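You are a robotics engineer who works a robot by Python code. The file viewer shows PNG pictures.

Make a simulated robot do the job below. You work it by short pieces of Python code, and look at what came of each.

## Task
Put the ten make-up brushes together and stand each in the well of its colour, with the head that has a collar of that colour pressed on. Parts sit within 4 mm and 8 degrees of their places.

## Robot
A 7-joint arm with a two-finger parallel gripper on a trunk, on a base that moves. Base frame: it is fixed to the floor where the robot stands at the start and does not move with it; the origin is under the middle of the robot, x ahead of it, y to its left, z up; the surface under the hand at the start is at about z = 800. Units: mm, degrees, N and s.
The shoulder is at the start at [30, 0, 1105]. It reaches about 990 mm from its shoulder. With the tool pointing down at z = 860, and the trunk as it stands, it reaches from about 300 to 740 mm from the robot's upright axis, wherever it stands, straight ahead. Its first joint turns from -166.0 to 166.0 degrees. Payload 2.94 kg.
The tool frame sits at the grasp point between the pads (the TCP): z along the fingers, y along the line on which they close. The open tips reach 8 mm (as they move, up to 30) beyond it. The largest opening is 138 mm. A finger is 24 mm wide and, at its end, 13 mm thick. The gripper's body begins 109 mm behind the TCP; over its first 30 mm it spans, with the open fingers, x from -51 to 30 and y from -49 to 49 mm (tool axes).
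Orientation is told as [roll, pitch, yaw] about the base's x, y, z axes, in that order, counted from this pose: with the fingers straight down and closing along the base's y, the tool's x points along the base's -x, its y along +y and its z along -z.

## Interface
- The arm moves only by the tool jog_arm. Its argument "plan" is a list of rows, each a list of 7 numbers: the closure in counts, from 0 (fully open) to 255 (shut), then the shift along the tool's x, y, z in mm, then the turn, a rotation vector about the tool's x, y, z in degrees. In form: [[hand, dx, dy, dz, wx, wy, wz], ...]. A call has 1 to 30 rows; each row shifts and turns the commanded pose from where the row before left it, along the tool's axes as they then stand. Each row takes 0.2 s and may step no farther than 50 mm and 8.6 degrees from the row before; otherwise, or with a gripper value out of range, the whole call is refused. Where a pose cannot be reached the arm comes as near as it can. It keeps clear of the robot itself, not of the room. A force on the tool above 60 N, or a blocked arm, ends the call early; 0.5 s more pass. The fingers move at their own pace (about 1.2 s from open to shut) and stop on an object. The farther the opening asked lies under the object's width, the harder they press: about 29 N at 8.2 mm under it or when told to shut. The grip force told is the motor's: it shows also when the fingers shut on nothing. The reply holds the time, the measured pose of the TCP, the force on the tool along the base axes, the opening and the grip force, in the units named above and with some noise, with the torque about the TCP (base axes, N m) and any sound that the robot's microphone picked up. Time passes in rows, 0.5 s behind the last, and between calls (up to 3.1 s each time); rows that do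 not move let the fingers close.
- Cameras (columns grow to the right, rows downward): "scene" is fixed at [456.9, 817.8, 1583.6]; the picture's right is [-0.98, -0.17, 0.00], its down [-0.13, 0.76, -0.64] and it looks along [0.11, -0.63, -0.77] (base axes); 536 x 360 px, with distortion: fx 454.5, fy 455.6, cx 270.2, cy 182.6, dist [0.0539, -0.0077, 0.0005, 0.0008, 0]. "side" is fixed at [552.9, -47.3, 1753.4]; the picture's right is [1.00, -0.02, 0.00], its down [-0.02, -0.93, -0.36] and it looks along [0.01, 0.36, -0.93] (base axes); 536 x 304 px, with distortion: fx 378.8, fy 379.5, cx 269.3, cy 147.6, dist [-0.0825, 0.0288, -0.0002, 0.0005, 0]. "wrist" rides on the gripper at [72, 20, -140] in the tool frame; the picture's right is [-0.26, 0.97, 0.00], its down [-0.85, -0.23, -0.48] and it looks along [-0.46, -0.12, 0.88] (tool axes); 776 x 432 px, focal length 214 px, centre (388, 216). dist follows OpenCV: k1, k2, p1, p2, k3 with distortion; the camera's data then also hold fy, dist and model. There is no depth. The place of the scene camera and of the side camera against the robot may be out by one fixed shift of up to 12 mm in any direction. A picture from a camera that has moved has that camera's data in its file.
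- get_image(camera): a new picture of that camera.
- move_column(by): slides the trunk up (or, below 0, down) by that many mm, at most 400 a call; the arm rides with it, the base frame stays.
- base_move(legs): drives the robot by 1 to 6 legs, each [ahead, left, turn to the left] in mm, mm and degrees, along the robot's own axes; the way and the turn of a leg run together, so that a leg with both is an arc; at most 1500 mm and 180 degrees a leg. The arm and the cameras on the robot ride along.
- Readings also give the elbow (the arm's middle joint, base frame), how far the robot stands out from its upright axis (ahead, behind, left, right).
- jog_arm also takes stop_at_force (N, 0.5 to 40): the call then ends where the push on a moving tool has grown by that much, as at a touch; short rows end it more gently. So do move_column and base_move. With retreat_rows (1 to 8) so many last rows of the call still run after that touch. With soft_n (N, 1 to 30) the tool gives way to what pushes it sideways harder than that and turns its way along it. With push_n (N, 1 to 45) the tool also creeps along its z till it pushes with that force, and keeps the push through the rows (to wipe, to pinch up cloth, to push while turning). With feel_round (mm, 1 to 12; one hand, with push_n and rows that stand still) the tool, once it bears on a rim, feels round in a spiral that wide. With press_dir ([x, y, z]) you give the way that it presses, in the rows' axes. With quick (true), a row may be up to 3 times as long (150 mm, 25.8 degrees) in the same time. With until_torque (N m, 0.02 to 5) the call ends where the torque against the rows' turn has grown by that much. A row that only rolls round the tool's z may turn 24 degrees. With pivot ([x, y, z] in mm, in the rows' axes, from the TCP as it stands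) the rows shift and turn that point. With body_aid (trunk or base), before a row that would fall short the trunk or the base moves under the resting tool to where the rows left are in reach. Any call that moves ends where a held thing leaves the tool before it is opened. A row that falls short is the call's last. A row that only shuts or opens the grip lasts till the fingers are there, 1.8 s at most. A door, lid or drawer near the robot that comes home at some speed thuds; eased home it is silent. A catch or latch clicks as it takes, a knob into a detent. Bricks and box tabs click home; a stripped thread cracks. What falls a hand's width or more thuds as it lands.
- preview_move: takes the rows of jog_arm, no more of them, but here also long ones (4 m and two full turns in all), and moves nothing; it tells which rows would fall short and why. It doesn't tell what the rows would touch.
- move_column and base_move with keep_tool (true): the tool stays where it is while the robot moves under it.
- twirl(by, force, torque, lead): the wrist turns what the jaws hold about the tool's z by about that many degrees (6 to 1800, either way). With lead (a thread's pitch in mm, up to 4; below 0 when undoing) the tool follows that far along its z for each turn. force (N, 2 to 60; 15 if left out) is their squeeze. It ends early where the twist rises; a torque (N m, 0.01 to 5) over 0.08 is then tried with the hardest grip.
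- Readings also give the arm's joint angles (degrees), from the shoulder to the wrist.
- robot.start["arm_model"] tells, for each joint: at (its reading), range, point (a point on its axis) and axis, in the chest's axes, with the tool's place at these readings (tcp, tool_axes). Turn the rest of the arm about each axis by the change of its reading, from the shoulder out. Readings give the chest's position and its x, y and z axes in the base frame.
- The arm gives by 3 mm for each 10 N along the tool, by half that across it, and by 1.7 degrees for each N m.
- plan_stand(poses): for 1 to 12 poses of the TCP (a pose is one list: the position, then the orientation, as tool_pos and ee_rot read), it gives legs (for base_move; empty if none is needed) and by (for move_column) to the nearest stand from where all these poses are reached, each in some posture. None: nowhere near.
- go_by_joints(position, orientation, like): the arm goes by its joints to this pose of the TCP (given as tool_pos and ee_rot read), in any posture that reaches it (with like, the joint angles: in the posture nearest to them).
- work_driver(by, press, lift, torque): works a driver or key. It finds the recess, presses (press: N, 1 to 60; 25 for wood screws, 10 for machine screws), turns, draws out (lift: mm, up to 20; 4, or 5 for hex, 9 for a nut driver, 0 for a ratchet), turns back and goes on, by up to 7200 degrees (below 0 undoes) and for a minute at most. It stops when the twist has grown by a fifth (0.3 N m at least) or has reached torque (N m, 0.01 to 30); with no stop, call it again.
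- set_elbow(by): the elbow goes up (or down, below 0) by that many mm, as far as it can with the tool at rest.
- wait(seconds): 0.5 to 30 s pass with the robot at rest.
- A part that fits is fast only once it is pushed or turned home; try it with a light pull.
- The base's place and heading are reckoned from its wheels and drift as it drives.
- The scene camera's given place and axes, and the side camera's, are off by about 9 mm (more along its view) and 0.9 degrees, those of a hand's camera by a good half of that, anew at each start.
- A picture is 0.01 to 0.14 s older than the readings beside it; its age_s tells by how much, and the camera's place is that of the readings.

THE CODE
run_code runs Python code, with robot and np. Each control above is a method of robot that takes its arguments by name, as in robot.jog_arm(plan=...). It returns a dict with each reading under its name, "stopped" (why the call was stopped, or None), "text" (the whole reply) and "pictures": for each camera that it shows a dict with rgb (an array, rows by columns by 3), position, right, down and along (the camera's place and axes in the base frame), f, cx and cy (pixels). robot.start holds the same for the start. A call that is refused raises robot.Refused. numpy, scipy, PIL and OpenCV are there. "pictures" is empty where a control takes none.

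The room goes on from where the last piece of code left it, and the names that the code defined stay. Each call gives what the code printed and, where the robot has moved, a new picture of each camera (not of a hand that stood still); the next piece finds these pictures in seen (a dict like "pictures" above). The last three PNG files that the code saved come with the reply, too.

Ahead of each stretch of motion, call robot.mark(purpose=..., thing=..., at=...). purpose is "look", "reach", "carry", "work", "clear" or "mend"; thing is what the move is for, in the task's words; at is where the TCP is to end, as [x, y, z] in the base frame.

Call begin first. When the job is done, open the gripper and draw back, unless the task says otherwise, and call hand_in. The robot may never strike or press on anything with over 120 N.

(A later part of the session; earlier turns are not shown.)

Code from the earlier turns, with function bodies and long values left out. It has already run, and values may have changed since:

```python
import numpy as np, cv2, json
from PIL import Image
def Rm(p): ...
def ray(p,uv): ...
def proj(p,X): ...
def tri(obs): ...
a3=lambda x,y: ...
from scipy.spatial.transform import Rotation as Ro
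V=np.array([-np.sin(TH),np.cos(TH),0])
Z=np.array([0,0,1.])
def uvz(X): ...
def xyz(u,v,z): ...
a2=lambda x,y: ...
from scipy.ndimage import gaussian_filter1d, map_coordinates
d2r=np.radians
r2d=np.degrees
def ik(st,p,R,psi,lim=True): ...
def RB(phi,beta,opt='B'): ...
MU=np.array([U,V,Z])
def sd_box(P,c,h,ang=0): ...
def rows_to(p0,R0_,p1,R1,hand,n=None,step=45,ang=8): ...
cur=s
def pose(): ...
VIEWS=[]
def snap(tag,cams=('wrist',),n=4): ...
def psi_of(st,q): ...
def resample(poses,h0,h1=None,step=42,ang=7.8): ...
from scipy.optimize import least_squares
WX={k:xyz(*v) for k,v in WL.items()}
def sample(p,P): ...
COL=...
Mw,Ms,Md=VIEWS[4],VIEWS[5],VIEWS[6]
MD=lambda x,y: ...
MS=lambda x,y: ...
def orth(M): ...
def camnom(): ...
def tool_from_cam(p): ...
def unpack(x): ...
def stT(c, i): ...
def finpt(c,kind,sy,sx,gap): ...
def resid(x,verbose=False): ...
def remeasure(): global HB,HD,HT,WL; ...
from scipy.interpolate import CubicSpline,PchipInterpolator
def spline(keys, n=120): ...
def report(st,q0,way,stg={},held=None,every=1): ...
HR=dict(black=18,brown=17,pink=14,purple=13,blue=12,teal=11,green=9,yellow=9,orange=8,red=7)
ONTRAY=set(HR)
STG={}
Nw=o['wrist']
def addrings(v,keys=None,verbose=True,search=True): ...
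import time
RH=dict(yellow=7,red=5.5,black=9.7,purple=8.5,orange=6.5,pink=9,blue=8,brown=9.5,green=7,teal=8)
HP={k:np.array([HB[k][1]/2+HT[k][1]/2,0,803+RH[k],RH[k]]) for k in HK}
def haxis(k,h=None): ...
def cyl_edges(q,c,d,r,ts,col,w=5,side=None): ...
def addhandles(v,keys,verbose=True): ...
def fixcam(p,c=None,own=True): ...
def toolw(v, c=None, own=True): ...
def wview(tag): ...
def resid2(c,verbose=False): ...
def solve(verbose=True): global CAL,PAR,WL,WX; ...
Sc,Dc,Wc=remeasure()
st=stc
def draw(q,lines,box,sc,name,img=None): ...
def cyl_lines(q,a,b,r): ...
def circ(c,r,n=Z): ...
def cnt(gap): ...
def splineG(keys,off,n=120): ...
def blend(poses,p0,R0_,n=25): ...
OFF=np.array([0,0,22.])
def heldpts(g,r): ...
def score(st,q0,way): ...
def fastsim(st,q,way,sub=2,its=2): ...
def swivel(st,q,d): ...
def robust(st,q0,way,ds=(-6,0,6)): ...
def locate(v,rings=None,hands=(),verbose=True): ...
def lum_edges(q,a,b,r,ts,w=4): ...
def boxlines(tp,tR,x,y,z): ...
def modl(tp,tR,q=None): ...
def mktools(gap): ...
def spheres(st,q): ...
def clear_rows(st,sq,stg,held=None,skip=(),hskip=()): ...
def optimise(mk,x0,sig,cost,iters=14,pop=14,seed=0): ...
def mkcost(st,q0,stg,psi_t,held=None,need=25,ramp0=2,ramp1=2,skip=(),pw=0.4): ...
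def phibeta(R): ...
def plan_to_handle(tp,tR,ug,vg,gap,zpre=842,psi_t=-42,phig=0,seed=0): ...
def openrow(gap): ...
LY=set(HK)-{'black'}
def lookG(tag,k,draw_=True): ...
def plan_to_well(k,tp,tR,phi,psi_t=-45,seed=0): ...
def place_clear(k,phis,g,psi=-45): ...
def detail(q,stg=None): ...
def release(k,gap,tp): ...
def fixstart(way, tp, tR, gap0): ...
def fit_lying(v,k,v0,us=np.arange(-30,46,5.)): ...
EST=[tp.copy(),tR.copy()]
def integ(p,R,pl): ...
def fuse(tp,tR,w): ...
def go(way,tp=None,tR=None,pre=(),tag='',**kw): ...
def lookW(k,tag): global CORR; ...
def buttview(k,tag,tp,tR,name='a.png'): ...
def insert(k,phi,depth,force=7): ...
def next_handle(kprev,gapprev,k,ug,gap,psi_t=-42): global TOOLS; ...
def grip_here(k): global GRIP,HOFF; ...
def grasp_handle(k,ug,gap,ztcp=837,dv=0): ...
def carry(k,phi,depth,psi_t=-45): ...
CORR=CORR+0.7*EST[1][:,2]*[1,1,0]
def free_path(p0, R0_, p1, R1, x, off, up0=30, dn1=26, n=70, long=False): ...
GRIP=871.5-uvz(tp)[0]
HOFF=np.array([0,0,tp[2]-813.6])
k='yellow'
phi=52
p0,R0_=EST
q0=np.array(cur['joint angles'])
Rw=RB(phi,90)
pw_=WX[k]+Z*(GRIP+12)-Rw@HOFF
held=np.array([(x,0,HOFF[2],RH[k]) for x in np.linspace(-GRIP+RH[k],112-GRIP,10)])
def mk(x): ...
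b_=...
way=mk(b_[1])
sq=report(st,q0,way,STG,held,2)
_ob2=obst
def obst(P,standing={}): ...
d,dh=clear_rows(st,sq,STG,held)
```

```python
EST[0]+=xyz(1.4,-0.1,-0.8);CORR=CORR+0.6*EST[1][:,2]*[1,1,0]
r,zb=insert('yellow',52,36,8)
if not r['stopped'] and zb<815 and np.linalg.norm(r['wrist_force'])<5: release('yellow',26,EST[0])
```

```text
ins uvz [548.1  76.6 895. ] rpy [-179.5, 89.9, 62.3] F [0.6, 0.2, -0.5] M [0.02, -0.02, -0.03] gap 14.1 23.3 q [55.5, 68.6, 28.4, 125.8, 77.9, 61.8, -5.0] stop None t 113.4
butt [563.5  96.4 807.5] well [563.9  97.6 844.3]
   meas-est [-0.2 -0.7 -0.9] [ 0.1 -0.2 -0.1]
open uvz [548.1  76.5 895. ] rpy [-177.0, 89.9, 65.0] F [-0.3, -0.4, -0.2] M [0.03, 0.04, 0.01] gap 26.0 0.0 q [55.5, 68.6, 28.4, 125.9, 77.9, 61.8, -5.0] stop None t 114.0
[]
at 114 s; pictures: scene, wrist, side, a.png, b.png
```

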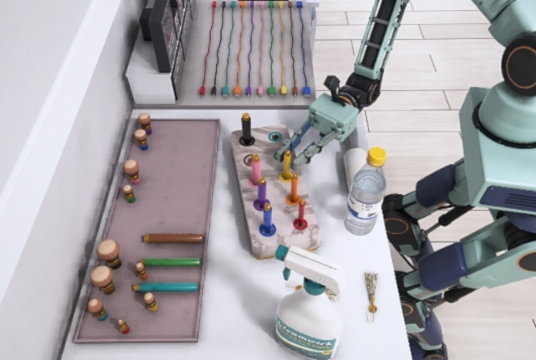

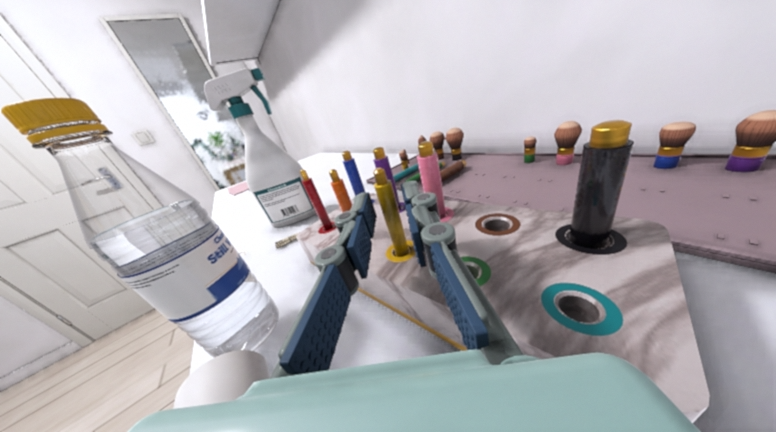

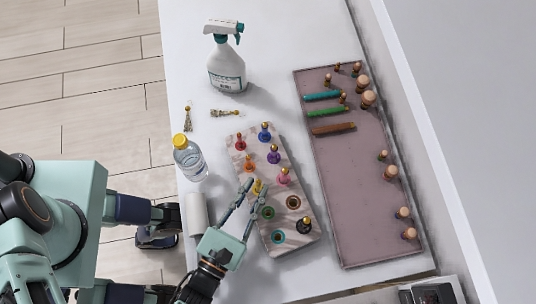

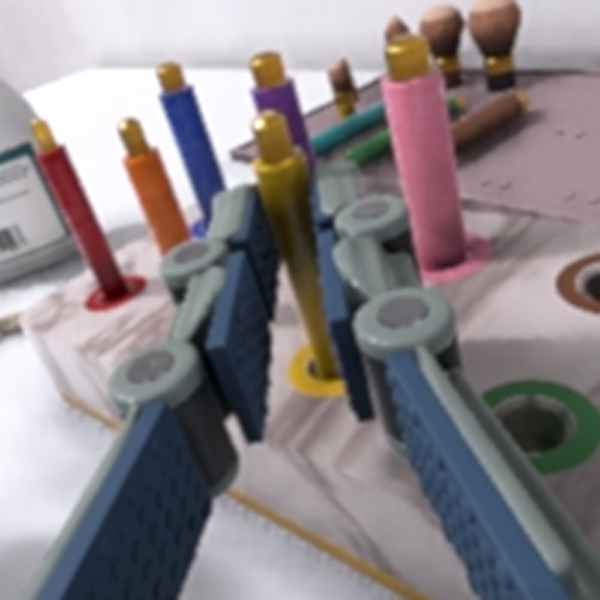

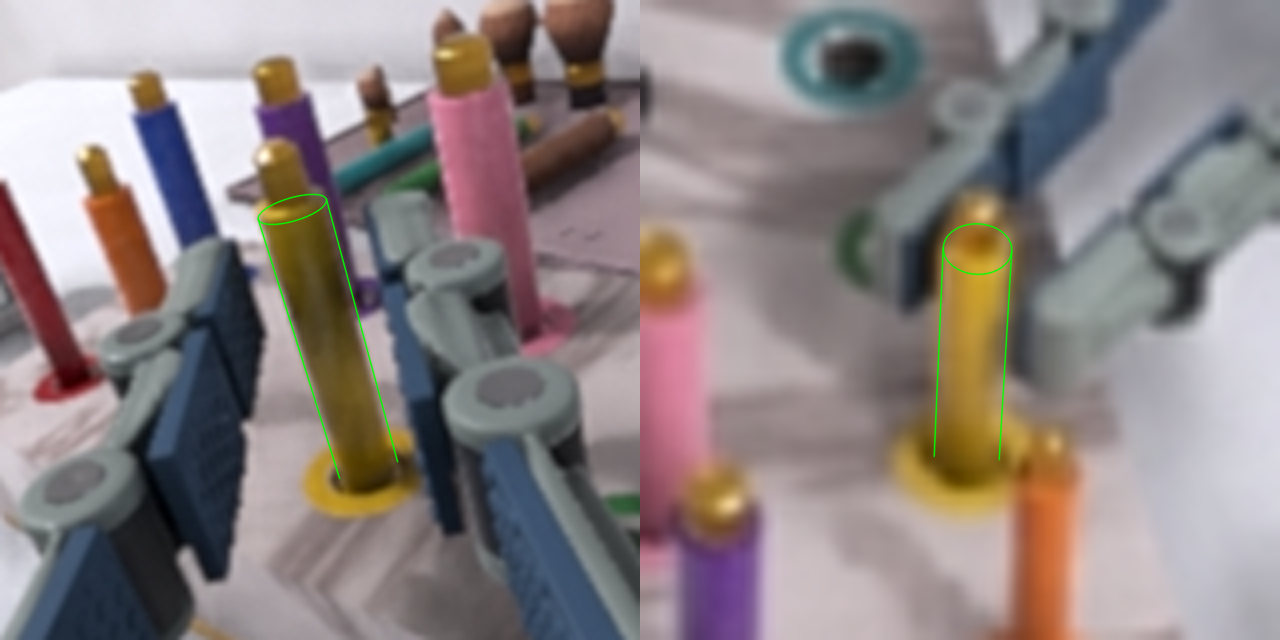

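```python
def sideview(q,c,z0=800,z1=880,hw=24,res=0.2):
    d=c-q['position'];e=np.cross(d,Z);e/=np.linalg.norm(e);xs=np.arange(-hw,hw+1e-6,res);zs=np.arange(z1,z0-1e-6,-res)
    P=np.r_[c[:2],0]+xs[None,:,None]*e+zs[:,None,None]*Z;return np.clip(sample(q,P),0,255).astype(np.uint8).copy()
def grid(im,z0=800,z1=880,hw=24,res=0.2):
    for z in range(z0,z1+1,10):
        y=int((z1-z)/res);cv2.line(im,(0,y),(12,y),(0,255,0),1);cv2.putText(im,str(z),(0,max(10,y-2)),0,0.35,(0,120,0),1)
    for x in range(-20,21,10): cv2.line(im,(int((x+hw)/res),im.shape[0]-12),(int((x+hw)/res),im.shape[0]),(0,255,0),1)
    cv2.line(im,(int(hw/res),0),(int(hw/res),im.shape[0]),(0,255,0),1);return im
print([v['tag'] for v in VIEWS if v['cam']=='wrist'])
rows=[]
for tags in (dict(purple='H1i',blue='H1i',pink='H1i',green='H1i',black='Iblue',brown='Iblue',teal='Iblue'),dict(purple='Ipink',blue='Ipink',pink='Iblue',green='Iblue',orange='N',yellow='N',red='N')):
    rows.append(np.hstack([grid(sideview(fixcam(wview(t)),xyz(*HD[k][:2],830))) for k,t in tags.items()]))
Image.fromarray(np.vstack(rows)).save('a.png')
```

```text
['start', 'stand1', 'M', 'N', 'G1', 'G1c', 'H1', 'H1i', 'G2', 'Cblue', 'H2', 'Iblue', 'Rblue', 'G3', 'G3c', 'G3d', 'Cred', 'Cred', 'H3', 'Ired', 'Ired2', 'Rred', 'Gpurple', 'Cpurple', 'Hpurple', 'Ipurple', 'Rpurple', 'Gorange', 'Corange', 'Horange', 'Iorange', 'Rorange', 'Gpink', 'Cpink', 'Hpink', 'Ipink', 'Rpink', 'Gyellow', 'Cyellow', 'Hyellow', 'Iyellow', 'Ryellow']
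at 114 s; pictures: a.png
```

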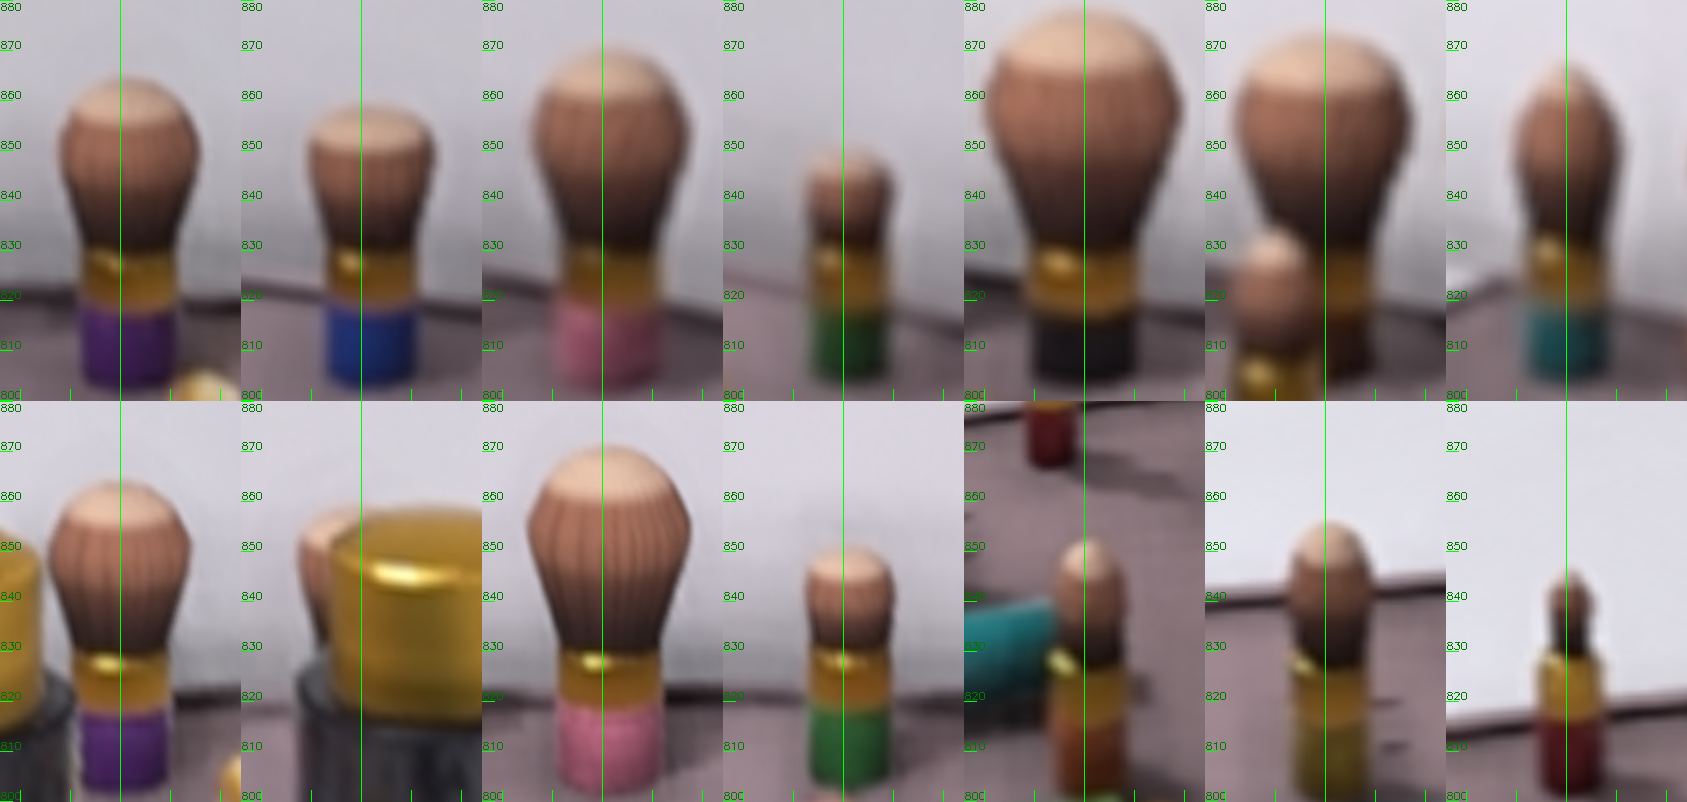

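```python
RC=dict(purple=9.6,blue=9.1,pink=10.3,green=8,black=11,brown=10.6,teal=8.6,orange=7.5,yellow=7.8,red=6.7)
RM=dict(purple=14,blue=12.7,pink=16,green=9,black=19.5,brown=18,teal=11,orange=7.5,yellow=8.7,red=6.7)
HTOP=dict(purple=862,blue=856,pink=868,green=848,black=875,brown=870,teal=866,orange=850,yellow=853,red=844)
GOLD=(150,105,35)
def vcyl_obs(q,c,r,zs,col,w=4.0):
    """side offsets of a vertical cylinder's two edges"""
    d=c-q['position'];el=np.arctan2(-d[2],np.linalg.norm(d[:2]));uv=proj(q,c)[0];h,w_=q['rgb'].shape[:2]
    if d@q['along']<30 or not(12<uv[0]<w_-12 and 12<uv[1]<h-12) or el>d2r(58): return None
    e=cyl_edges(q,np.r_[c[:2],0],Z,r,zs,col,w);pr=[(a,b) for a in e for b in e if a[0]==b[0] and a[1]<b[1] and abs(b[2]-a[2]-2*r)<2.2]
    if len(pr)<3: return None
    m=np.array([(a[2]+b[2])/2 for a,b in pr]);n=np.cross(Z,d);n/=np.linalg.norm(n)
    if m.std()>0.5: return None
    return n,np.median(m),np.linalg.norm(d)/q['f'],np.median([b[2]-a[2] for a,b in pr])
HX={k:xyz(*HD[k][:2],806.3) for k in HD}
def fit_head(k,views,verbose=True):
    c=HX[k].copy()
    for it in range(3):
        ob=[]
        for v in views:
            q=fixcam(v);el=np.arctan2(q['position'][2]-820,np.linalg.norm((c-q['position'])[:2]))
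            o=vcyl_obs(q,c+Z*15,RC[k],np.arange(808,818,1.5) if k not in('black','brown') else np.arange(821,827,1.)-RC[k]*np.tan(el)*0.3,COL[k] if k not in('black','brown') else GOLD)
            if o: ob.append((v['tag']+v['cam'][0:2],)+o)
        if len(ob)<2: print(k,'few');return c
        N=np.array([o[1][:2] for o in ob]);m=np.array([o[2] for o in ob]);sg=np.array([np.hypot(0.5,0.15*o[3]) for o in ob])
        so=least_squares(lambda x:np.r_[(N@x-m)/sg,x/4],[0,0],loss='soft_l1');c[:2]+=so.x
    sd=np.sqrt(np.diag(MU[:2,:2]@np.linalg.inv(so.jac.T@so.jac)@MU[:2,:2].T))
    if verbose: print(k,uvz(c),'+-',sd.round(2),len(ob),'dia',np.median([o[4] for o in ob]).round(1),'res',np.round(N@so.x-m,1))
    return c
VV=[v for v in VIEWS if v['tag']!='Cred' and (v['cam']=='wrist' and 'v_'+v['tag'] in CAL or v['tag']=='start')]
for k in HD: HX[k]=fit_head(k,VV)
```

```text
code31:17: RuntimeWarning: invalid value encountered in divide
  if np.linalg.norm(bg/bg.sum()-cc)<0.05 or np.ptp(bg)/bg.mean()>0.35: continue
code31:17: RuntimeWarning: invalid value encountered in scalar divide
  if np.linalg.norm(bg/bg.sum()-cc)<0.05 or np.ptp(bg)/bg.mean()>0.35: continue
code31:18: RuntimeWarning: invalid value encountered in divide
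  a=seg@n/np.linalg.norm(n);top=np.median(a[int(r*3):int(r*6.5)+1]);i=np.where(a>top*0.5)[0]
purple [899.4 -77.4 806.3] +- [0.9 0.2] 12 dia 18.4 res [ 0.1  0.   0.   0.2  0.2  0.4 -0.6  0.1  0.4 -0.  -0.6 -0.6]
blue [898.2 -24.8 806.3] +- [0.9 0.2] 12 dia 17.3 res [-0.1  0.1  0.5  0.7  0.3  0.1 -0.  -0.2 -1.3  0.1 -0.2 -0.3]
pink [897.8  79.4 806.3] +- [0.5 0.2] 22 dia 20.3 res [-0.2  0.3  0.   0.3  0.3  1.   1.   0.9  0.8  0.1  0.2  0.2 -0.4 -0.4 -0.3 -0.5 -0.7 -0.5 -0.7  0.  -0.1 -0.2]
green [896.8 131.3 806.3] +- [0.6 0.2] 25 dia 14.8 res [-0.7 -0.1 -0.6 -0.   0.2  0.9  0.7  0.7  0.4  1.1  1.   1.1 -0.  -0.2 -0.1 -0.3 -0.5 -0.6 -0.5 -0.5 -0.4 -0.3 -0.2 -0.1  0. ]
black [897.7 287.2 806.3] +- [0.2 0.2] 27 dia 21.1 res [-0.4  0.2  0.2  0.5 -0.1  0.3  0.4  0.5 -0.1  0.7  0.6  0.5 -0.5  0.4 -0.3  0.  -0.1 -0.2 -0.3 -0.7 -0.8 -0.7  0.   0.7 -0.3 -0.5 -0.5]
brown [897.9 339.5 806.3] +- [0.5 0.4] 5 dia 19.5 res [-0.3  0.3  0.1 -0.1 -0.2]
orange [838.6 313.6 806.3] +- [0.2 0.2] 21 dia 14.3 res [ 0.3 -0.2  0.   0.  -0.3  1.2  1.   0.2  0.2 -0.1 -0.3  0.4 -0.  -0.1 -0.8  0.1 -0.5 -0.3 -0.2 -0.2  0.5]
yellow [809.7 376.6 806.3] +- [0.2 0.3] 28 dia 14.5 res [ 0.5  0.4  0.2  0.4  0.6 -0.2 -0.2  0.1  1.1  0.9  0.3  0.1 -0.1  0.3  0.3  0.2 -1.  -0.4 -0.4 -0.3 -0.8 -0.8 -0.2  0.7 -0.4  0.  -0.3 -0.7]
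teal [896.7 391.6 806.3] +- [1.1 0.8] 9 dia 15.5 res [ 0.  -0.5  0.1 -0.1  0.5  0.1 -0.3  0.   0.1]
red [851.  417.1 806.3] +- [0.3 0.5] 10 dia 13.3 res [ 0.1 -0.1  0.2  1.2  0.8 -0.9 -0.5 -0.5 -0.4  0.4]
at 114 s; pictures: none, as the robot has not moved
```

```python
def headoff(beta,htop=834,low=808.5):
    b=d2r(beta);s_=(htop-low-24*np.sin(b))/np.cos(b);return np.array([12,0,29.5-s_])-(htop-806.3)*np.array([np.sin(b),0,-np.cos(b)])
for k in HD: HD[k]=np.r_[uvz(HX[k])[:2],HTOP[k]-3];HR[k]=RM[k]
_ob3=obst
def obst(P,standing={}):
    o=_ob3(P,standing)
    for k in ONTRAY:
        c=HD[k][:2];zz=P[:,2];zm=831+0.62*(HTOP[k]-831);rr=np.interp(zz,[831,zm],[RC[k],RM[k]]);d=np.stack([np.linalg.norm(P[:,:2]-c,axis=1)-rr,zz-HTOP[k]],1)
        o['h_'+k]=np.linalg.norm(np.maximum(d,0),axis=1)+np.minimum(d.max(1),0)
    return o
TOOLS=mktools(32);B45=headoff(45);print(B45)
for k,ph in (('blue',0),('purple',0),('pink',10)):
    R=RB(ph,45)
    for psi in (-20,-35,-50):
        qs=[q for q in ik(st,HX[k]-R@B45,R,psi,False) if q[1]>0 and abs(q[6])<=90];print(k,'grasp',psi,[q.round() for q in qs],detail(qs[0])[:3])
TOOLS=mktools(20)
for k,phs in (('blue',(20,35,50)),('purple',(15,30)),('pink',(10,25))):
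  for ph in phs:
    R=RB(ph,45)
    for psi in (-10,-30,-50):
        qs=[q for q in ik(st,np.r_[WX[k][:2],911.5]-R@B45,R,psi,False) if q[1]>0 and abs(q[6])<=90];print(k,ph,'press',psi,[q.round() for q in qs],detail(qs[0],{a:b for a,b in STG.items() if a!=k})[:2])
```

```text
[-7.6  0.  37. ]
blue grasp -20 [array([  13.,   59.,   23.,   83., -123.,    8.,  -78.])] [(2.1, 'tray', 'tool'), (5.9, 'h_blue', 'tool'), (8.1, 'table', 'tool')]
blue grasp -35 [array([ 22.,  64.,  39.,  83.,  67., -17.,  81.])] [(2.1, 'tray', 'tool'), (5.9, 'h_blue', 'tool'), (8.1, 'table', 'tool')]
blue grasp -50 [array([ 29.,  71.,  53.,  83.,  66., -27.,  70.])] [(2.1, 'tray', 'tool'), (5.9, 'h_blue', 'tool'), (8.1, 'table', 'tool')]
purple grasp -20 [array([17., 60., 23., 80., 68., -4., 88.])] [(2.1, 'tray', 'tool'), (5.4, 'h_purple', 'tool'), (8.1, 'table', 'tool')]
purple grasp -35 [array([ 26.,  65.,  39.,  80.,  76., -13.,  68.])] [(2.1, 'tray', 'tool'), (5.4, 'h_purple', 'tool'), (8.1, 'table', 'tool')]
purple grasp -50 [array([ 33.,  72.,  53.,  80.,  73., -23.,  59.])] [(2.1, 'tray', 'tool'), (5.4, 'h_purple', 'tool'), (8.1, 'table', 'tool')]
pink grasp -20 [array([   6.,   59.,   23.,   83., -129.,    6.,  -74.])] [(2.1, 'tray', 'tool'), (4.6, 'h_pink', 'tool'), (8.1, 'table', 'tool')]
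pink grasp -35 [array([ 16.,  64.,  39.,  83.,  68., -15.,  78.])] [(2.1, 'tray', 'tool'), (4.6, 'h_pink', 'tool'), (8.1, 'table', 'tool')]
pink grasp -50 [array([ 23.,  71.,  53.,  83.,  67., -25.,  66.])] [(2.1, 'tray', 'tool'), (4.6, 'h_pink', 'tool'), (8.1, 'table', 'tool')]
blue 20 press -10 [array([  -1.,   19.,   32.,  140., -158.,   23.,  -26.])] [(6.9, 'bottle', 'tool'), (29.4, 's_purple', 'tool')]
blue 20 press -30 [array([  27.,   33.,   65.,  140., -134.,   34.,  -60.])] [(6.9, 'bottle', 'tool'), (29.4, 's_purple', 'tool')]
blue 20 press -50 [array([  35.,   51.,   79.,  140., -127.,   49.,  -78.])] [(6.9, 'bottle', 'tool'), (29.4, 's_purple', 'tool')]
blue 35 press -10 [array([  7.,  20.,  31., 138., 151.,  18.,   4.])] [(23.4, 'bottle', 'tool'), (23.8, 's_red', 'tool')]
blue 35 press -30 [array([  35.,   34.,   64.,  138., -154.,   18.,  -60.])] [(23.4, 'bottle', 'tool'), (23.8, 's_red', 'tool')]
blue 35 press -50 [array([ 44.,  51.,  78., 138.,  53., -30.,  84.])] [(23.4, 'bottle', 'tool'), (23.8, 's_red', 'tool')]
blue 50 press -10 [array([ 11.,  23.,  27., 132., 101.,  23.,  36.])] [(19.6, 's_purple', 'tool'), (22.1, 's_red', 'tool')]
blue 50 press -30 [array([ 38.,  35.,  60., 132., 120.,   5.,   9.])] [(19.6, 's_purple', 'tool'), (22.1, 's_red', 'tool')]
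blue 50 press -50 [array([ 48.,  52.,  76., 132.,  77., -14.,  43.])] [(19.6, 's_purple', 'tool'), (22.1, 's_red', 'tool')]
purple 15 press -10 [array([   8.,   18.,   33.,  141., -163.,   22.,  -23.])] [(28.4, 'bottle', 'tool'), (29.3, 's_pink', 'tool')]
purple 15 press -30 [array([  36.,   33.,   66.,  141., -137.,   32.,  -60.])] [(28.4, 'bottle', 'tool'), (29.3, 's_pink', 'tool')]
purple 15 press -50 [array([  44.,   51.,   80.,  141., -127.,   47.,  -80.])] [(28.4, 'bottle', 'tool'), (29.3, 's_pink', 'tool')]
purple 30 press -10 [array([ 16.,  19.,  31., 138., 145.,  19.,   8.])] [(24.7, 's_orange', 'tool'), (26.0, 's_pink', 'tool')]
purple 30 press -30 [array([  44.,   34.,   64.,  138., -158.,   16.,  -58.])] [(24.7, 's_orange', 'tool'), (26.0, 's_pink', 'tool')]
purple 30 press -50 [array([ 53.,  51.,  79., 138.,  53., -28.,  81.])] [(24.7, 's_orange', 'tool'), (26.0, 's_pink', 'tool')]
pink 10 press -10 [array([  16.,   18.,   33.,  141., -169.,   21.,  -20.])] [(30.3, 's_purple', 'tool'), (31.7, 's_yellow', 'tool')]
pink 10 press -30 [array([  44.,   33.,   66.,  141., -139.,   30.,  -60.])] [(30.3, 's_purple', 'tool'), (31.7, 's_yellow', 'tool')]
pink 10 press -50 [array([  52.,   51.,   80.,  141., -128.,   44.,  -82.])] [(30.3, 's_purple', 'tool'), (31.7, 's_yellow', 'tool')]
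pink 25 press -10 [array([ 23.,  20.,  31., 138., 138.,  19.,  13.])] [(26.0, 's_yellow', 'tool'), (29.6, 's_purple', 'tool')]
pink 25 press -30 [array([  51.,   34.,   64.,  138., -162.,   14.,  -57.])] [(26.0, 's_yellow', 'tool'), (29.6, 's_purple', 'tool')]
pink 25 press -50 [array([ 60.,  51.,  78., 138.,  54., -26.,  78.])] [(26.0, 's_yellow', 'tool'), (29.6, 's_purple', 'tool')]
at 114 s; pictures: none, as the robot has not moved
```

```python
def free_path(p0,R0_,p1,R1,x,off,v0,v1,n=70):
    g0=p0+R0_@off;g1=p1+R1@off;a=g0+v0;b=g1+v1
    pts=np.array([g0,a,a+(b-a)*0.3+xyz(*x[0:3]),a+(b-a)*0.7+xyz(*x[3:6]),b,g1]);s_=np.array([0,0.01,0.33+x[9],0.7+x[10],0.99,1])
    rv=Ro.from_matrix(R1@R0_.T).as_rotvec()
    d=np.r_[0,np.cumsum(np.maximum(np.linalg.norm(np.diff(pts,axis=0),axis=1)/42,np.abs(np.diff(s_))*r2d(np.linalg.norm(rv))/7.8)+1e-3)]
    y=PchipInterpolator(d,np.c_[pts,s_])(np.linspace(0,d[-1],n));out=[]
    for r_ in y:
        R=Ro.from_rotvec(d2r(x[6:9])*np.sin(np.pi*r_[3])).as_matrix()@Ro.from_rotvec(rv*r_[3]).as_matrix()@R0_;out.append((r_[:3]-R@off,R))
    return out
def plan_free(p1,R1,off,v0,v1,hand,psi_t,held=None,pre=(),x0=None,need=22,step=38,iters=16,ramp=(1,1),skip=(),q6min=14,seed=0,pw=0.3):
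    q0=np.array(cur['joint angles']);p0,R0_=EST;pre=list(pre);qs=q0
    if pre: qs=fastsim(st,q0,pre)[-1];p0,R0_=pre[-1][:2]
    mk=lambda x:resample(free_path(p0,R0_,p1,R1,x,off,v0,v1),hand,step=step,ang=7.2)
    c0=mkcost(st,qs,STG,psi_t,held,need=need,ramp0=ramp[0],ramp1=ramp[1],skip=skip,pw=pw)
    b_=optimise(mk,x0 or [0,0,25,0,0,35,0,0,0,0,0],[14,14,12,14,14,14,7,7,9,.05,.05],c0,iters=iters,seed=seed);print('cost',round(b_[0],1),b_[1])
    way=pre+mk(b_[1]);sq=report(st,q0,way,STG,held,3);d,dh=clear_rows(st,sq,STG,held,skip);rb=robust(st,q0,way,(-2,0,2));print(len(way),rb,d.round(),dh.round() if held is not None else '')
    return way,dict(d=d,dh=dh,rb=rb,q=sq[-1],dq=max(a[0] for a in rb),spread=np.ptp([a[1] for a in rb]))
def rise_rows(gap,z=946.):
    p,R=EST;return rows_to(p,R,np.r_[p[:2],z],R,cnt(gap),step=45)
k='blue';Rh=RB(0,45);pG=HX[k]-Rh@B45;TOOLS=mktools(32)
way,info=plan_free(pG-28*Rh[:,2],Rh,OFF,Z*3,-22*Rh[:,2],cnt(32),-52,pre=rise_rows(26),x0=[0,0,25,0,0,55,0,0,0,0,0],ramp=(2,1))
```

```text
cost 60.1 [ -2.4  -9.3  36.5 -27.5  -0.8  47.5 -15.2  14.4   6.8   0.    0. ]
0 [548.7  77.9 920.6] w [ 381. -136.  920.] [ 56.  64.  30. 128.  79.  62.  -3.] psi -32 dq 4.0 9 s_yellow/tool  err 0.0
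3 [564.4  70.2 959.8] w [ 390. -129. 1022.] [ 56.  45.  35. 135.  88.  53.  10.] psi -25 dq 7.0 18 s_yellow/tool  err 0.0
6 [630.9  39.4 970.1] w [ 462. -114. 1119.] [ 46.  31.  35. 126.  84.  35.  40.] psi -17 dq 11.0 34 s_pink/tool  err 0.0
9 [705.8  12.6 957.1] w [ 537.  -62. 1157.] [ 28.  29.  28. 115.  72.  14.  71.] psi -13 dq 8.0 48 s_black/tool  err 0.0
12 [801.1 -15.8 905.8] w [ 613.  -30. 1101.] [ 33.  51.  46. 102.  67. -17.  79.] psi -34 dq 8.0 36 s_black/tool  err 0.0
14 [857.6 -24.8 857.6] w [ 665.  -25. 1050.] [ 27.  62.  44.  89.  65. -21.  81.] psi -38 dq 7.0 7 h_blue/tool  err 0.0
15 [(14, -39, -21, 89, 65), (17, -40, -22, 89, 65), (22, -42, -23, 90, 65)] [ 9. 13. 17. 18. 22. 34. 34. 32. 37. 48. 58. 55. 36. 31.  7.]
at 114 s; pictures: none, as the robot has not moved
```

```python
def head_lines(q,b,ax,k):
    return cyl_lines(q,b,b+ax*24.7,RC[k])+[circ(b,RC[k],ax),circ(b+ax*14.7,RC[k],ax),circ(b+ax*(24.7+0.62*(HTOP[k]-831)),RM[k],ax)]
def lookH(k,tag,others=True):
    o=snap(tag,('wrist','scene'));v=o['wrist'];tp,tR=locate(v,False,[h for h in LY if abs(HP[h][0]-HD[k][1])<260],False);q=fixcam(v)
    L=[]
    for h in ONTRAY:
        if np.linalg.norm(HD[h][:2]-HD[k][:2])<120: L+=head_lines(q,HX[h],Z,h)
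    c0=proj(q,HX[k]+Z*25)[0].astype(int);im=draw(q,L,(c0[0]-110,c0[1]-70,c0[0]+110,c0[1]+70),6,'a.png')
    print('tcp',uvz(tp),'head in tool',tR.T@(HX[k]-tp),'reading',uvz(pose()[0]));return o,tp,tR
robot.mark(purpose='reach',thing='blue brush head',at=[float(a) for a in pG])
r=go(way,tag='Pblue');o,tp,tR=lookH('blue','Pblue');print(psi_of(st,np.array(cur['joint angles'])),uvz(tp-EST[0]))
```

```text
Pblue uvz [858.2 -22.  861.9] rpy [0.5, 44.8, -169.6] F [-0.6, 0.3, 0.9] M [0.0, 0.01, -0.01] gap 32.0 0.0 q [25.4, 61.3, 42.9, 88.3, 66.6, -20.2, 80.3] stop None t 117.7
tcp [860.9 -23.9 860.6] head in tool [-11.9   0.4  64.8] reading [858.2 -22.  861.9]
-36.84789278116412 [3.4 0.9 2.9]
at 118 s; pictures: scene, wrist, side, a.png
```

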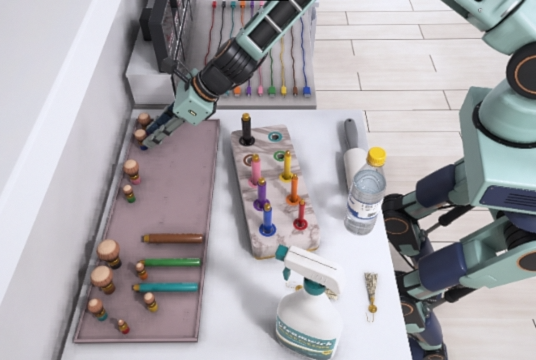

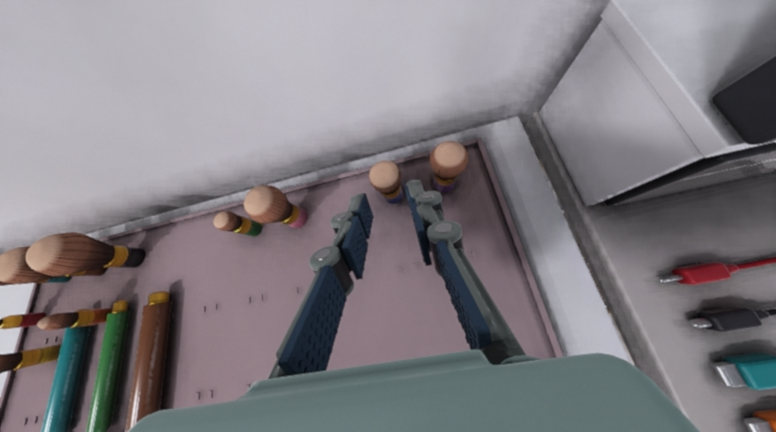

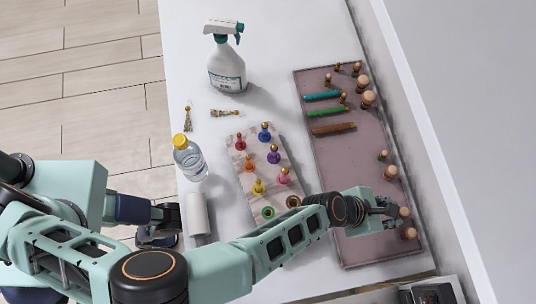

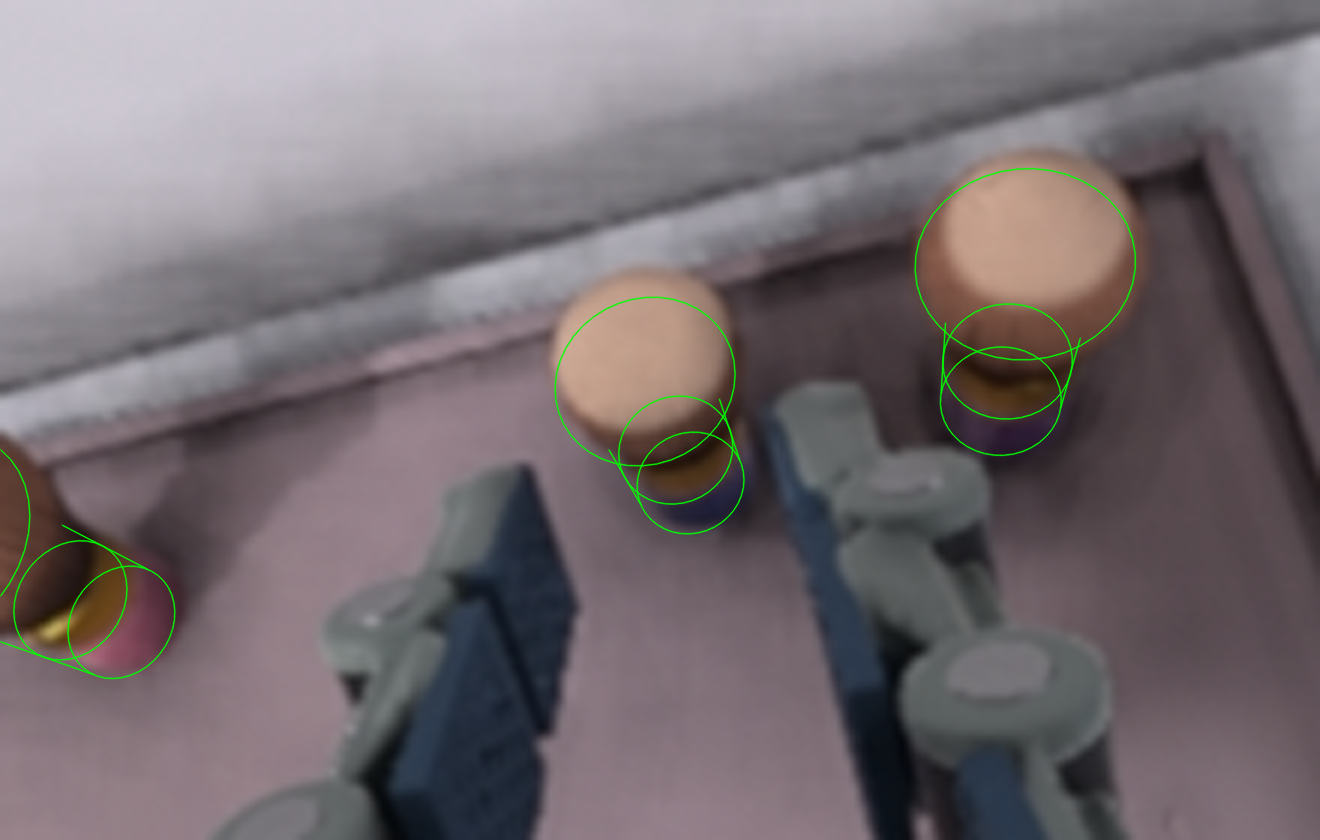

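```python
import warnings;warnings.filterwarnings('ignore')
TT=np.array([0,0.25,0.45,0.62,0.78,0.9,0.97,1.0])
def prof0(k):
    m=RM[k] if k not in('red','orange') else {'red':4.5,'orange':7}[k];r0=RC[k]-1 if k!='red' else 3.8
    sh={'teal':[1,.72,.4,.17,0.03],'blue':[1,1,.85,.55,.1],'red':[1,.85,.5,.25,.05],'orange':[1,.85,.55,.3,.05],'yellow':[1,.85,.58,.32,.05]}.get(k,[1,.9,.66,.38,.06])
    return np.r_[r0,r0+(m-r0)*.42,r0+(m-r0)*.8,m*np.array(sh),HTOP[k]-831.]
PROF={k:prof0(k) for k in RC};ANG=np.linspace(0,2*np.pi,64,endpoint=False)
def headpts(k,pr=None,collar=True):
    pr=PROF[k] if pr is None else pr;t=np.linspace(0,1,33)**0.75;h=24.7+t*pr[-1];r=np.interp(t,TT,pr[:8])
    if collar: h=np.r_[0.3,h];r=np.r_[RC[k],r]
    return np.stack([np.outer(r,np.cos(ANG)),np.outer(r,np.sin(ANG)),np.repeat(h[:,None],len(ANG),1)],2).reshape(-1,3)
def frame(ax): e=np.cross(V,ax);e/=np.linalg.norm(e);return np.array([e,np.cross(ax,e),ax]).T
GAM=np.linspace(0,2*np.pi,60,endpoint=False);NG=np.stack([np.cos(GAM),np.sin(GAM)],1)
def fproj(q,X):
    c=(X-q['position'])@Rm(q).T;x=c[:,0]/c[:,2];y=c[:,1]/c[:,2]
    if 'dist' in q:
        k1,k2,p1,p2,_=q['dist'];r2=x*x+y*y;g=1+k1*r2+k2*r2*r2;x,y=x*g+2*p1*x*y+p2*(r2+2*x*x),y*g+p1*(r2+2*y*y)+2*p2*x*y
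    return np.stack([x*q['f']+q['cx'],y*q.get('fy',q['f'])+q['cy']],1)
def support(q,b,ax,P):
    uv=fproj(q,b+P@frame(ax).T);s_=uv@NG.T;i=s_.argmax(0);return s_[i,np.arange(len(GAM))],uv[i],P[i,2]
def head_edges(q,k,b,ax,w=3.0,collar=True):
    h,uv,hh=support(q,b,ax,headpts(k,None,collar));ss=np.arange(-w-1.5,w+1.51,0.125)
    G=(uv[:,None,:]+ss[None,:,None]*NG[:,None,:]).astype(np.float32);im=cv2.remap(q['f32'].astype(np.float32),G[...,0],G[...,1],cv2.INTER_CUBIC);out=[]
    H_,W_=q['rgb'].shape[:2]
    for j in range(len(GAM)):
        if not(6<uv[j,0]<W_-6 and 6<uv[j,1]<H_-6) or 3<hh[j]<28: continue
        g=np.linalg.norm(np.gradient(gaussian_filter1d(im[j],4,axis=0),axis=0),axis=1)*8*np.exp(-0.5*(ss/(1.3*w))**2);g[:12]=0;g[-12:]=0;i=np.argmax(g)
        a=im[j,max(0,i-12)];o=im[j,min(len(ss)-1,i+12)];ca=a/a.sum();co=o/o.sum()
        if g[i]<7 or i in(12,len(ss)-13): continue
        if hh[j]>3:
            if ca[0]-ca[2]<0.055 or ca[0]<ca[1]+0.03 or co[0]-co[2]>0.07 and co[1]>co[2]: continue
        else:
            cc=np.array(COL[k],float);cc/=cc.sum()
            if np.linalg.norm(ca-cc)>0.17 or np.linalg.norm(co-cc)<np.linalg.norm(ca-cc)+0.02 and k!='black': continue
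        if co[0]<0.305 or co[1]>co[0]+0.008: continue   # finger behind or in front
        out.append((j,h[j]+ss[i],hh[j]))
    return np.array(out).reshape(-1,3)
def fit_profile(k,views):
    qs=[fixcam(v) for v in views];qs=[q for q in qs if (HX[k]-q['position'])@q['along']>60 and 25<proj(q,HX[k]+Z*35)[0][0]<q['rgb'].shape[1]-25 and 25<proj(q,HX[k]+Z*35)[0][1]<q['rgb'].shape[0]-25 and np.linalg.norm(HX[k]-q['position'])/q['f']<2.6];p0=PROF[k].copy();c0=HX[k].copy()
    for it in range(2):
        Es=[head_edges(q,k,HX[k],Z,2.5 if it==0 else 1.6) for q in qs];use=[(q,e) for q,e in zip(qs,Es) if len(e)>=16][:16]
        def fun(x):
            P=headpts(k,x[:9]);b=np.r_[x[9:11],c0[2]];r=[((support(q,b,Z,P)[0][e[:,0].astype(int)]-e[:,1])/np.hypot(0.35,0.5*q['f']/np.linalg.norm(b-q['position'])))*0.5 for q,e in use]
            return np.concatenate(r+[(x[:9]-p0)/np.r_[[1.0]*8,2],(x[9:11]-c0[:2])/0.6])
        so=least_squares(fun,np.r_[PROF[k],HX[k][:2]],loss='soft_l1',max_nfev=8,diff_step=1e-4,x_scale=1);PROF[k]=so.x[:9];HX[k][:2]=so.x[9:11]
    print(k,len(use),'views',uvz(HX[k]),PROF[k],'rms',np.sqrt(np.mean(so.fun[:-11]**2)).round(2))
t=time.time()
for k in RC: fit_profile(k,VV)
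print(time.time()-t)
```

```text
purple 13 views [898.9 -77.2 806.3] [ 8.6 10.9 12.9 14.3 11.8  9.3  5.3  0.8 32.9] rms 0.65
blue 16 views [898.2 -25.1 806.3] [ 8.1 10.  11.8 12.6 12.3 11.   7.2  1.3 26.9] rms 0.55
pink 16 views [898.   78.2 806.3] [ 9.3 12.1 14.7 16.2 13.5 10.3  7.2  1.1 38.9] rms 0.61
green 16 views [897.7 130.4 806.3] [ 7.   7.8  8.6  8.9  7.6  5.4  4.   0.6 19. ] rms 0.49
black 16 views [897.4 286.7 806.3] [10.  14.  17.6 19.9 16.9 12.7  7.9  1.2 46.9] rms 0.42
brown 16 views [897.  339.  806.3] [ 9.6 13.1 16.3 18.  16.1 11.6  7.   1.1 41.9] rms 0.51
teal 13 views [897.7 391.1 806.3] [ 7.6  9.  10.3 10.7  8.   4.6  1.6 -0.  35.8] rms 0.43
orange 16 views [838.8 313.1 806.3] [ 6.5  6.7  6.9  7.2  5.7  3.3  1.8  1.2 19.5] rms 0.61
yellow 16 views [810.5 375.3 806.3] [ 6.8  7.6  8.5  8.2  7.1  5.   3.2  0.4 23.5] rms 0.67
red 16 views [851.5 415.8 806.3] [ 3.8  4.1  4.4  4.5  3.3  1.8  0.9  0.2 14.5] rms 0.66
21.39074993133545
at 118 s; pictures: none, as the robot has not moved
```

```python
import inspect
print(RC,RM,HTOP)
v=wview('Pblue');Image.fromarray(v['rgb']).resize((1552,864),Image.BICUBIC).save('a.png')
```

```text
{'purple': 9.6, 'blue': 9.1, 'pink': 10.3, 'green': 8, 'black': 11, 'brown': 10.6, 'teal': 8.6, 'orange': 7.5, 'yellow': 7.8, 'red': 6.7} {'purple': 14, 'blue': 12.7, 'pink': 16, 'green': 9, 'black': 19.5, 'brown': 18, 'teal': 11, 'orange': 7.5, 'yellow': 8.7, 'red': 6.7} {'purple': 862, 'blue': 856, 'pink': 868, 'green': 848, 'black': 875, 'brown': 870, 'teal': 866, 'orange': 850, 'yellow': 853, 'red': 844}
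at 118 s; pictures: a.png
```

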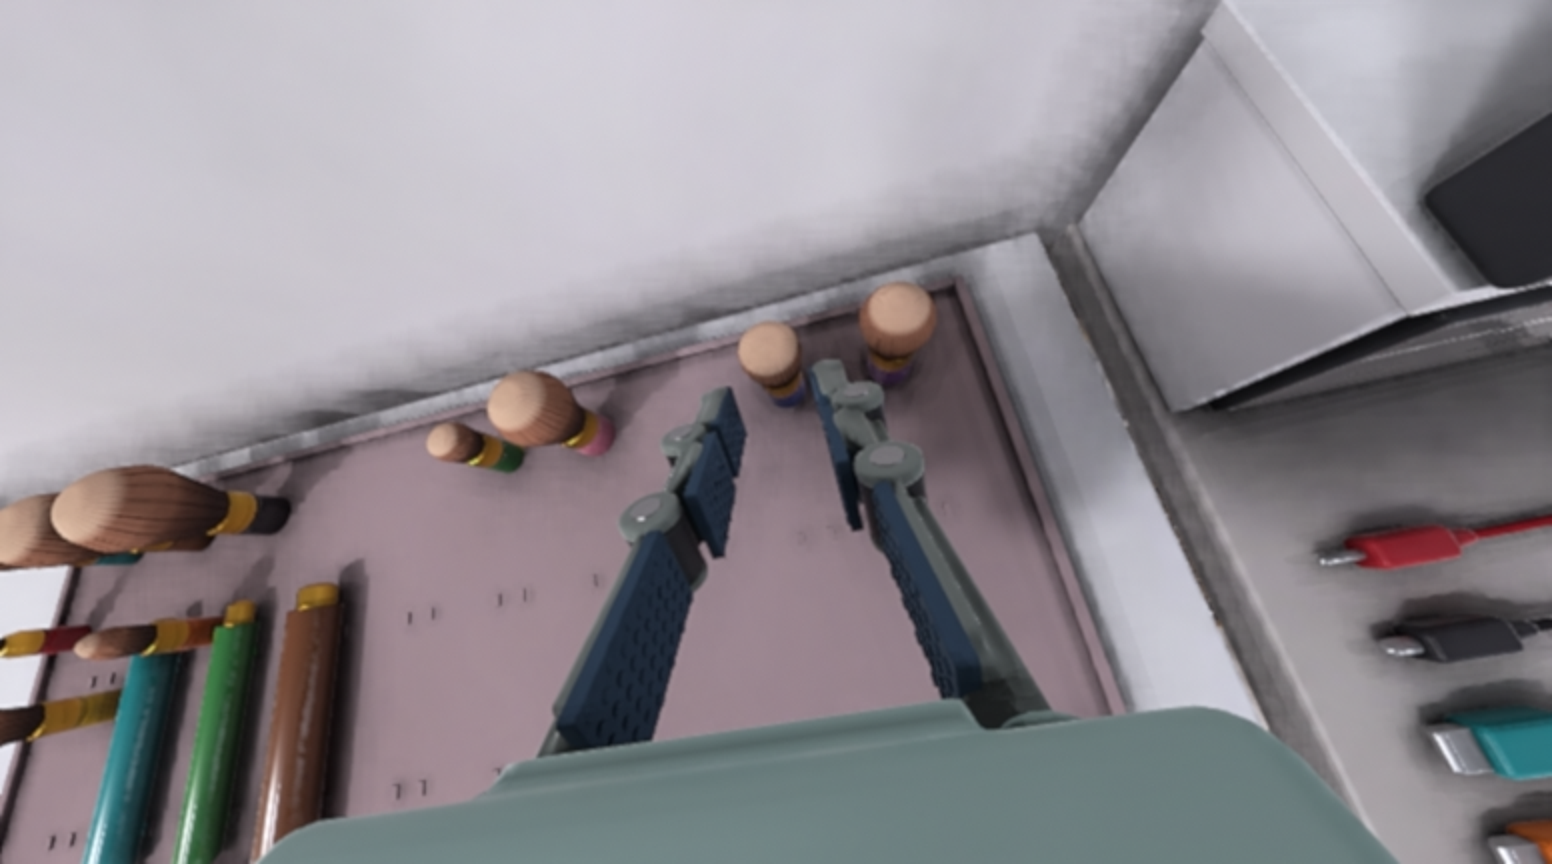

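```python
def locate2(v,heads=(),rings=False,hands=(),verbose=True,prior=1.2,w0=4.0):
    key='v_'+v['tag'];CAL[key]=np.zeros(6)
    if rings is not False: addrings(v,rings,False)
    if hands: addhandles(v,hands,False)
    HP_={k:headpts(k) for k in heads};e=np.zeros(6)
    for w in (w0,2.0,1.5):
        CAL[key]=e;q=fixcam(v);E={k:head_edges(q,k,HX[k],Z,w) for k in heads}
        def fun(e):
            c=dict(CAL);c[key]=e;q=fixcam(v,c);out=[e/[prior,prior,prior,.1,.1,.1]]
            for k,(uv,n) in (v.get('obs',{}) if rings is not False else {}).items(): out.append((proj(q,WX[k])[0]-uv)/(0.2 if n>55 else 0.45))
            for k,uv in (v.get('ho',{}) if hands else {}).items():
                cc,d,_=haxis(k);n=np.cross(d,cc-q['position']);n/=np.linalg.norm(n);m=len(uv)//2
                out.append(np.array([ray(q,a)@n*q['f'] for a in(uv[:m].mean(0),uv[m:].mean(0))])/0.3)
            for k,a in E.items():
                if len(a)>5: out.append((support(q,HX[k],Z,HP_[k])[0][a[:,0].astype(int)]-a[:,1])/1.2)
            return np.concatenate(out)
        o=least_squares(fun,e,loss='soft_l1',f_scale=1.0);e=o.x
    CAL[key]=e;q=fixcam(v)
    if verbose: print('view shift',uvz(e[:3]),e[3:].round(2).tolist(),{k:(len(a),round(float(np.std(support(q,HX[k],Z,HP_[k])[0][a[:,0].astype(int)]-a[:,1])),2)) for k,a in E.items() if len(a)})
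    return toolw(v)
v=wview('Pblue');tp,tR=locate2(v,['blue','purple','pink','green'],False,['brown','green']);print(uvz(tp),Ro.from_matrix(Rh.T@tR).as_rotvec(degrees=True),'head in tool',tR.T@(HX['blue']-tp))
q=fixcam(v);L=[]
for h in ['blue','purple','pink','green']: L+=head_lines(q,HX[h],Z,h)
im=draw(q,L,(200,120,490,250),5,'a.png')
print(uvz(pG),uvz(EST[0]))
```

```text
view shift [-0.7  0.4 -1.7] [-0.02, -0.06, 0.02] {'blue': (37, 0.33), 'purple': (34, 0.42), 'pink': (50, 0.34), 'green': (53, 0.33)}
[860.4 -22.9 859.8] [-0.3 -0.1 -0.4] head in tool [-11.    1.8  64.6]
[877.4 -24.8 837.8] [857.6 -24.8 857.6]
at 118 s; pictures: a.png
```

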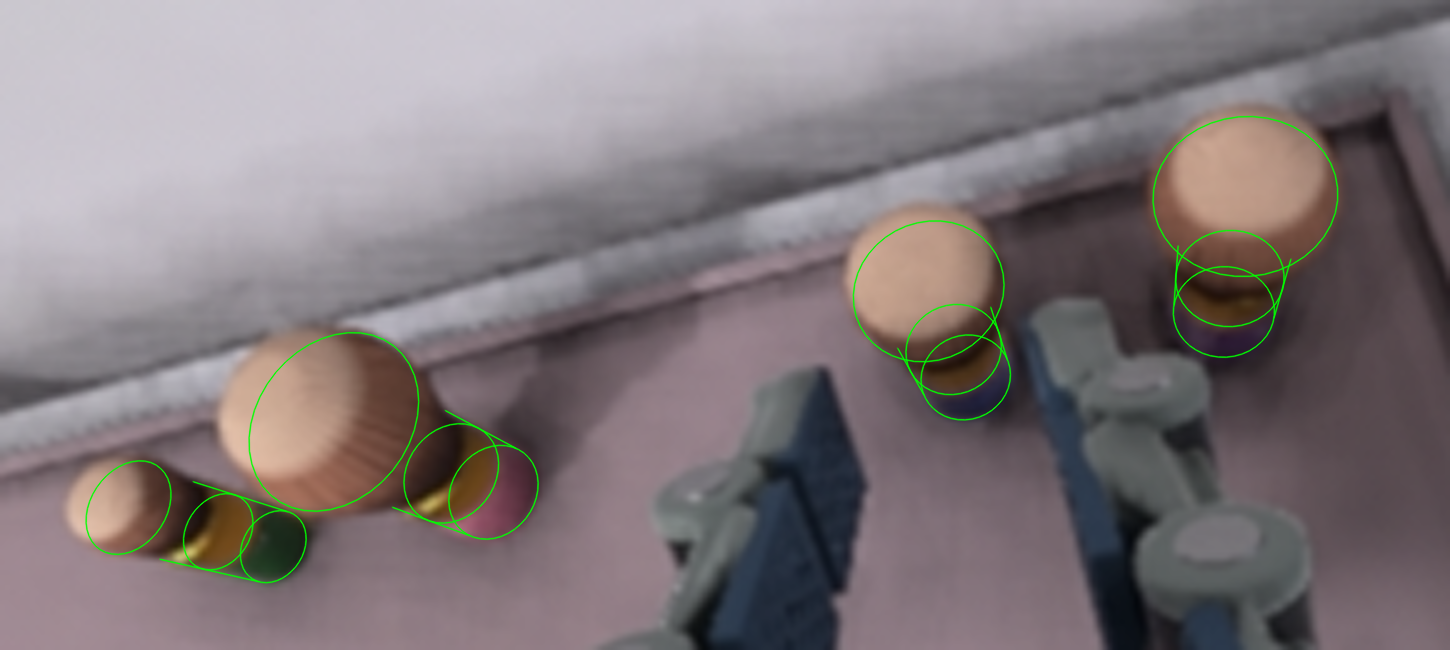

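```python
fuse(tp,tR,0.85)
p0=EST[0].copy();mid=pG-Rh@np.array([0,0,15.]);mid2=pG-Rh@np.array([0,0,6.])
r=go([(mid,Rh,cnt(32)),(mid2,Rh,cnt(32)),(pG,Rh,cnt(32))],tag='in',stop_at_force=5)
o=snap('Qblue',('wrist',));v=o['wrist'];tp,tR=locate2(v,['blue','purple','pink','green'],False,['brown','green']);print(uvz(tp),Ro.from_matrix(Rh.T@tR).as_rotvec(degrees=True),'head in tool',tR.T@(HX['blue']-tp))
q=fixcam(v);L=[]
for h in ['blue','purple','pink','green']: L+=head_lines(q,HX[h],Z,h)
im=draw(q,L,(200,100,490,250),5,'a.png')
```

```text
meas-est [2.8 1.9 2.2] [-0.5  0.1  0.1]
in uvz [877.  -26.1 838.1] rpy [-0.1, 44.9, -170.1] F [-0.8, 0.5, 0.0] M [0.02, -0.01, 0.02] gap 32.0 0.0 q [23.7, 65.2, 41.4, 83.3, 67.2, -18.7, 78.6] stop None t 119.3
view shift [-1.3 -0.8 -0.3] [0.0, -0.11, -0.03] {'blue': (35, 0.32), 'purple': (40, 0.53), 'pink': (44, 0.45), 'green': (46, 0.4)}
[876.6 -26.3 837.1] [ 0.1 -0.  -0.1] head in tool [-6.5 -1.1 37. ]
at 119 s; pictures: scene, wrist, side, a.png
```

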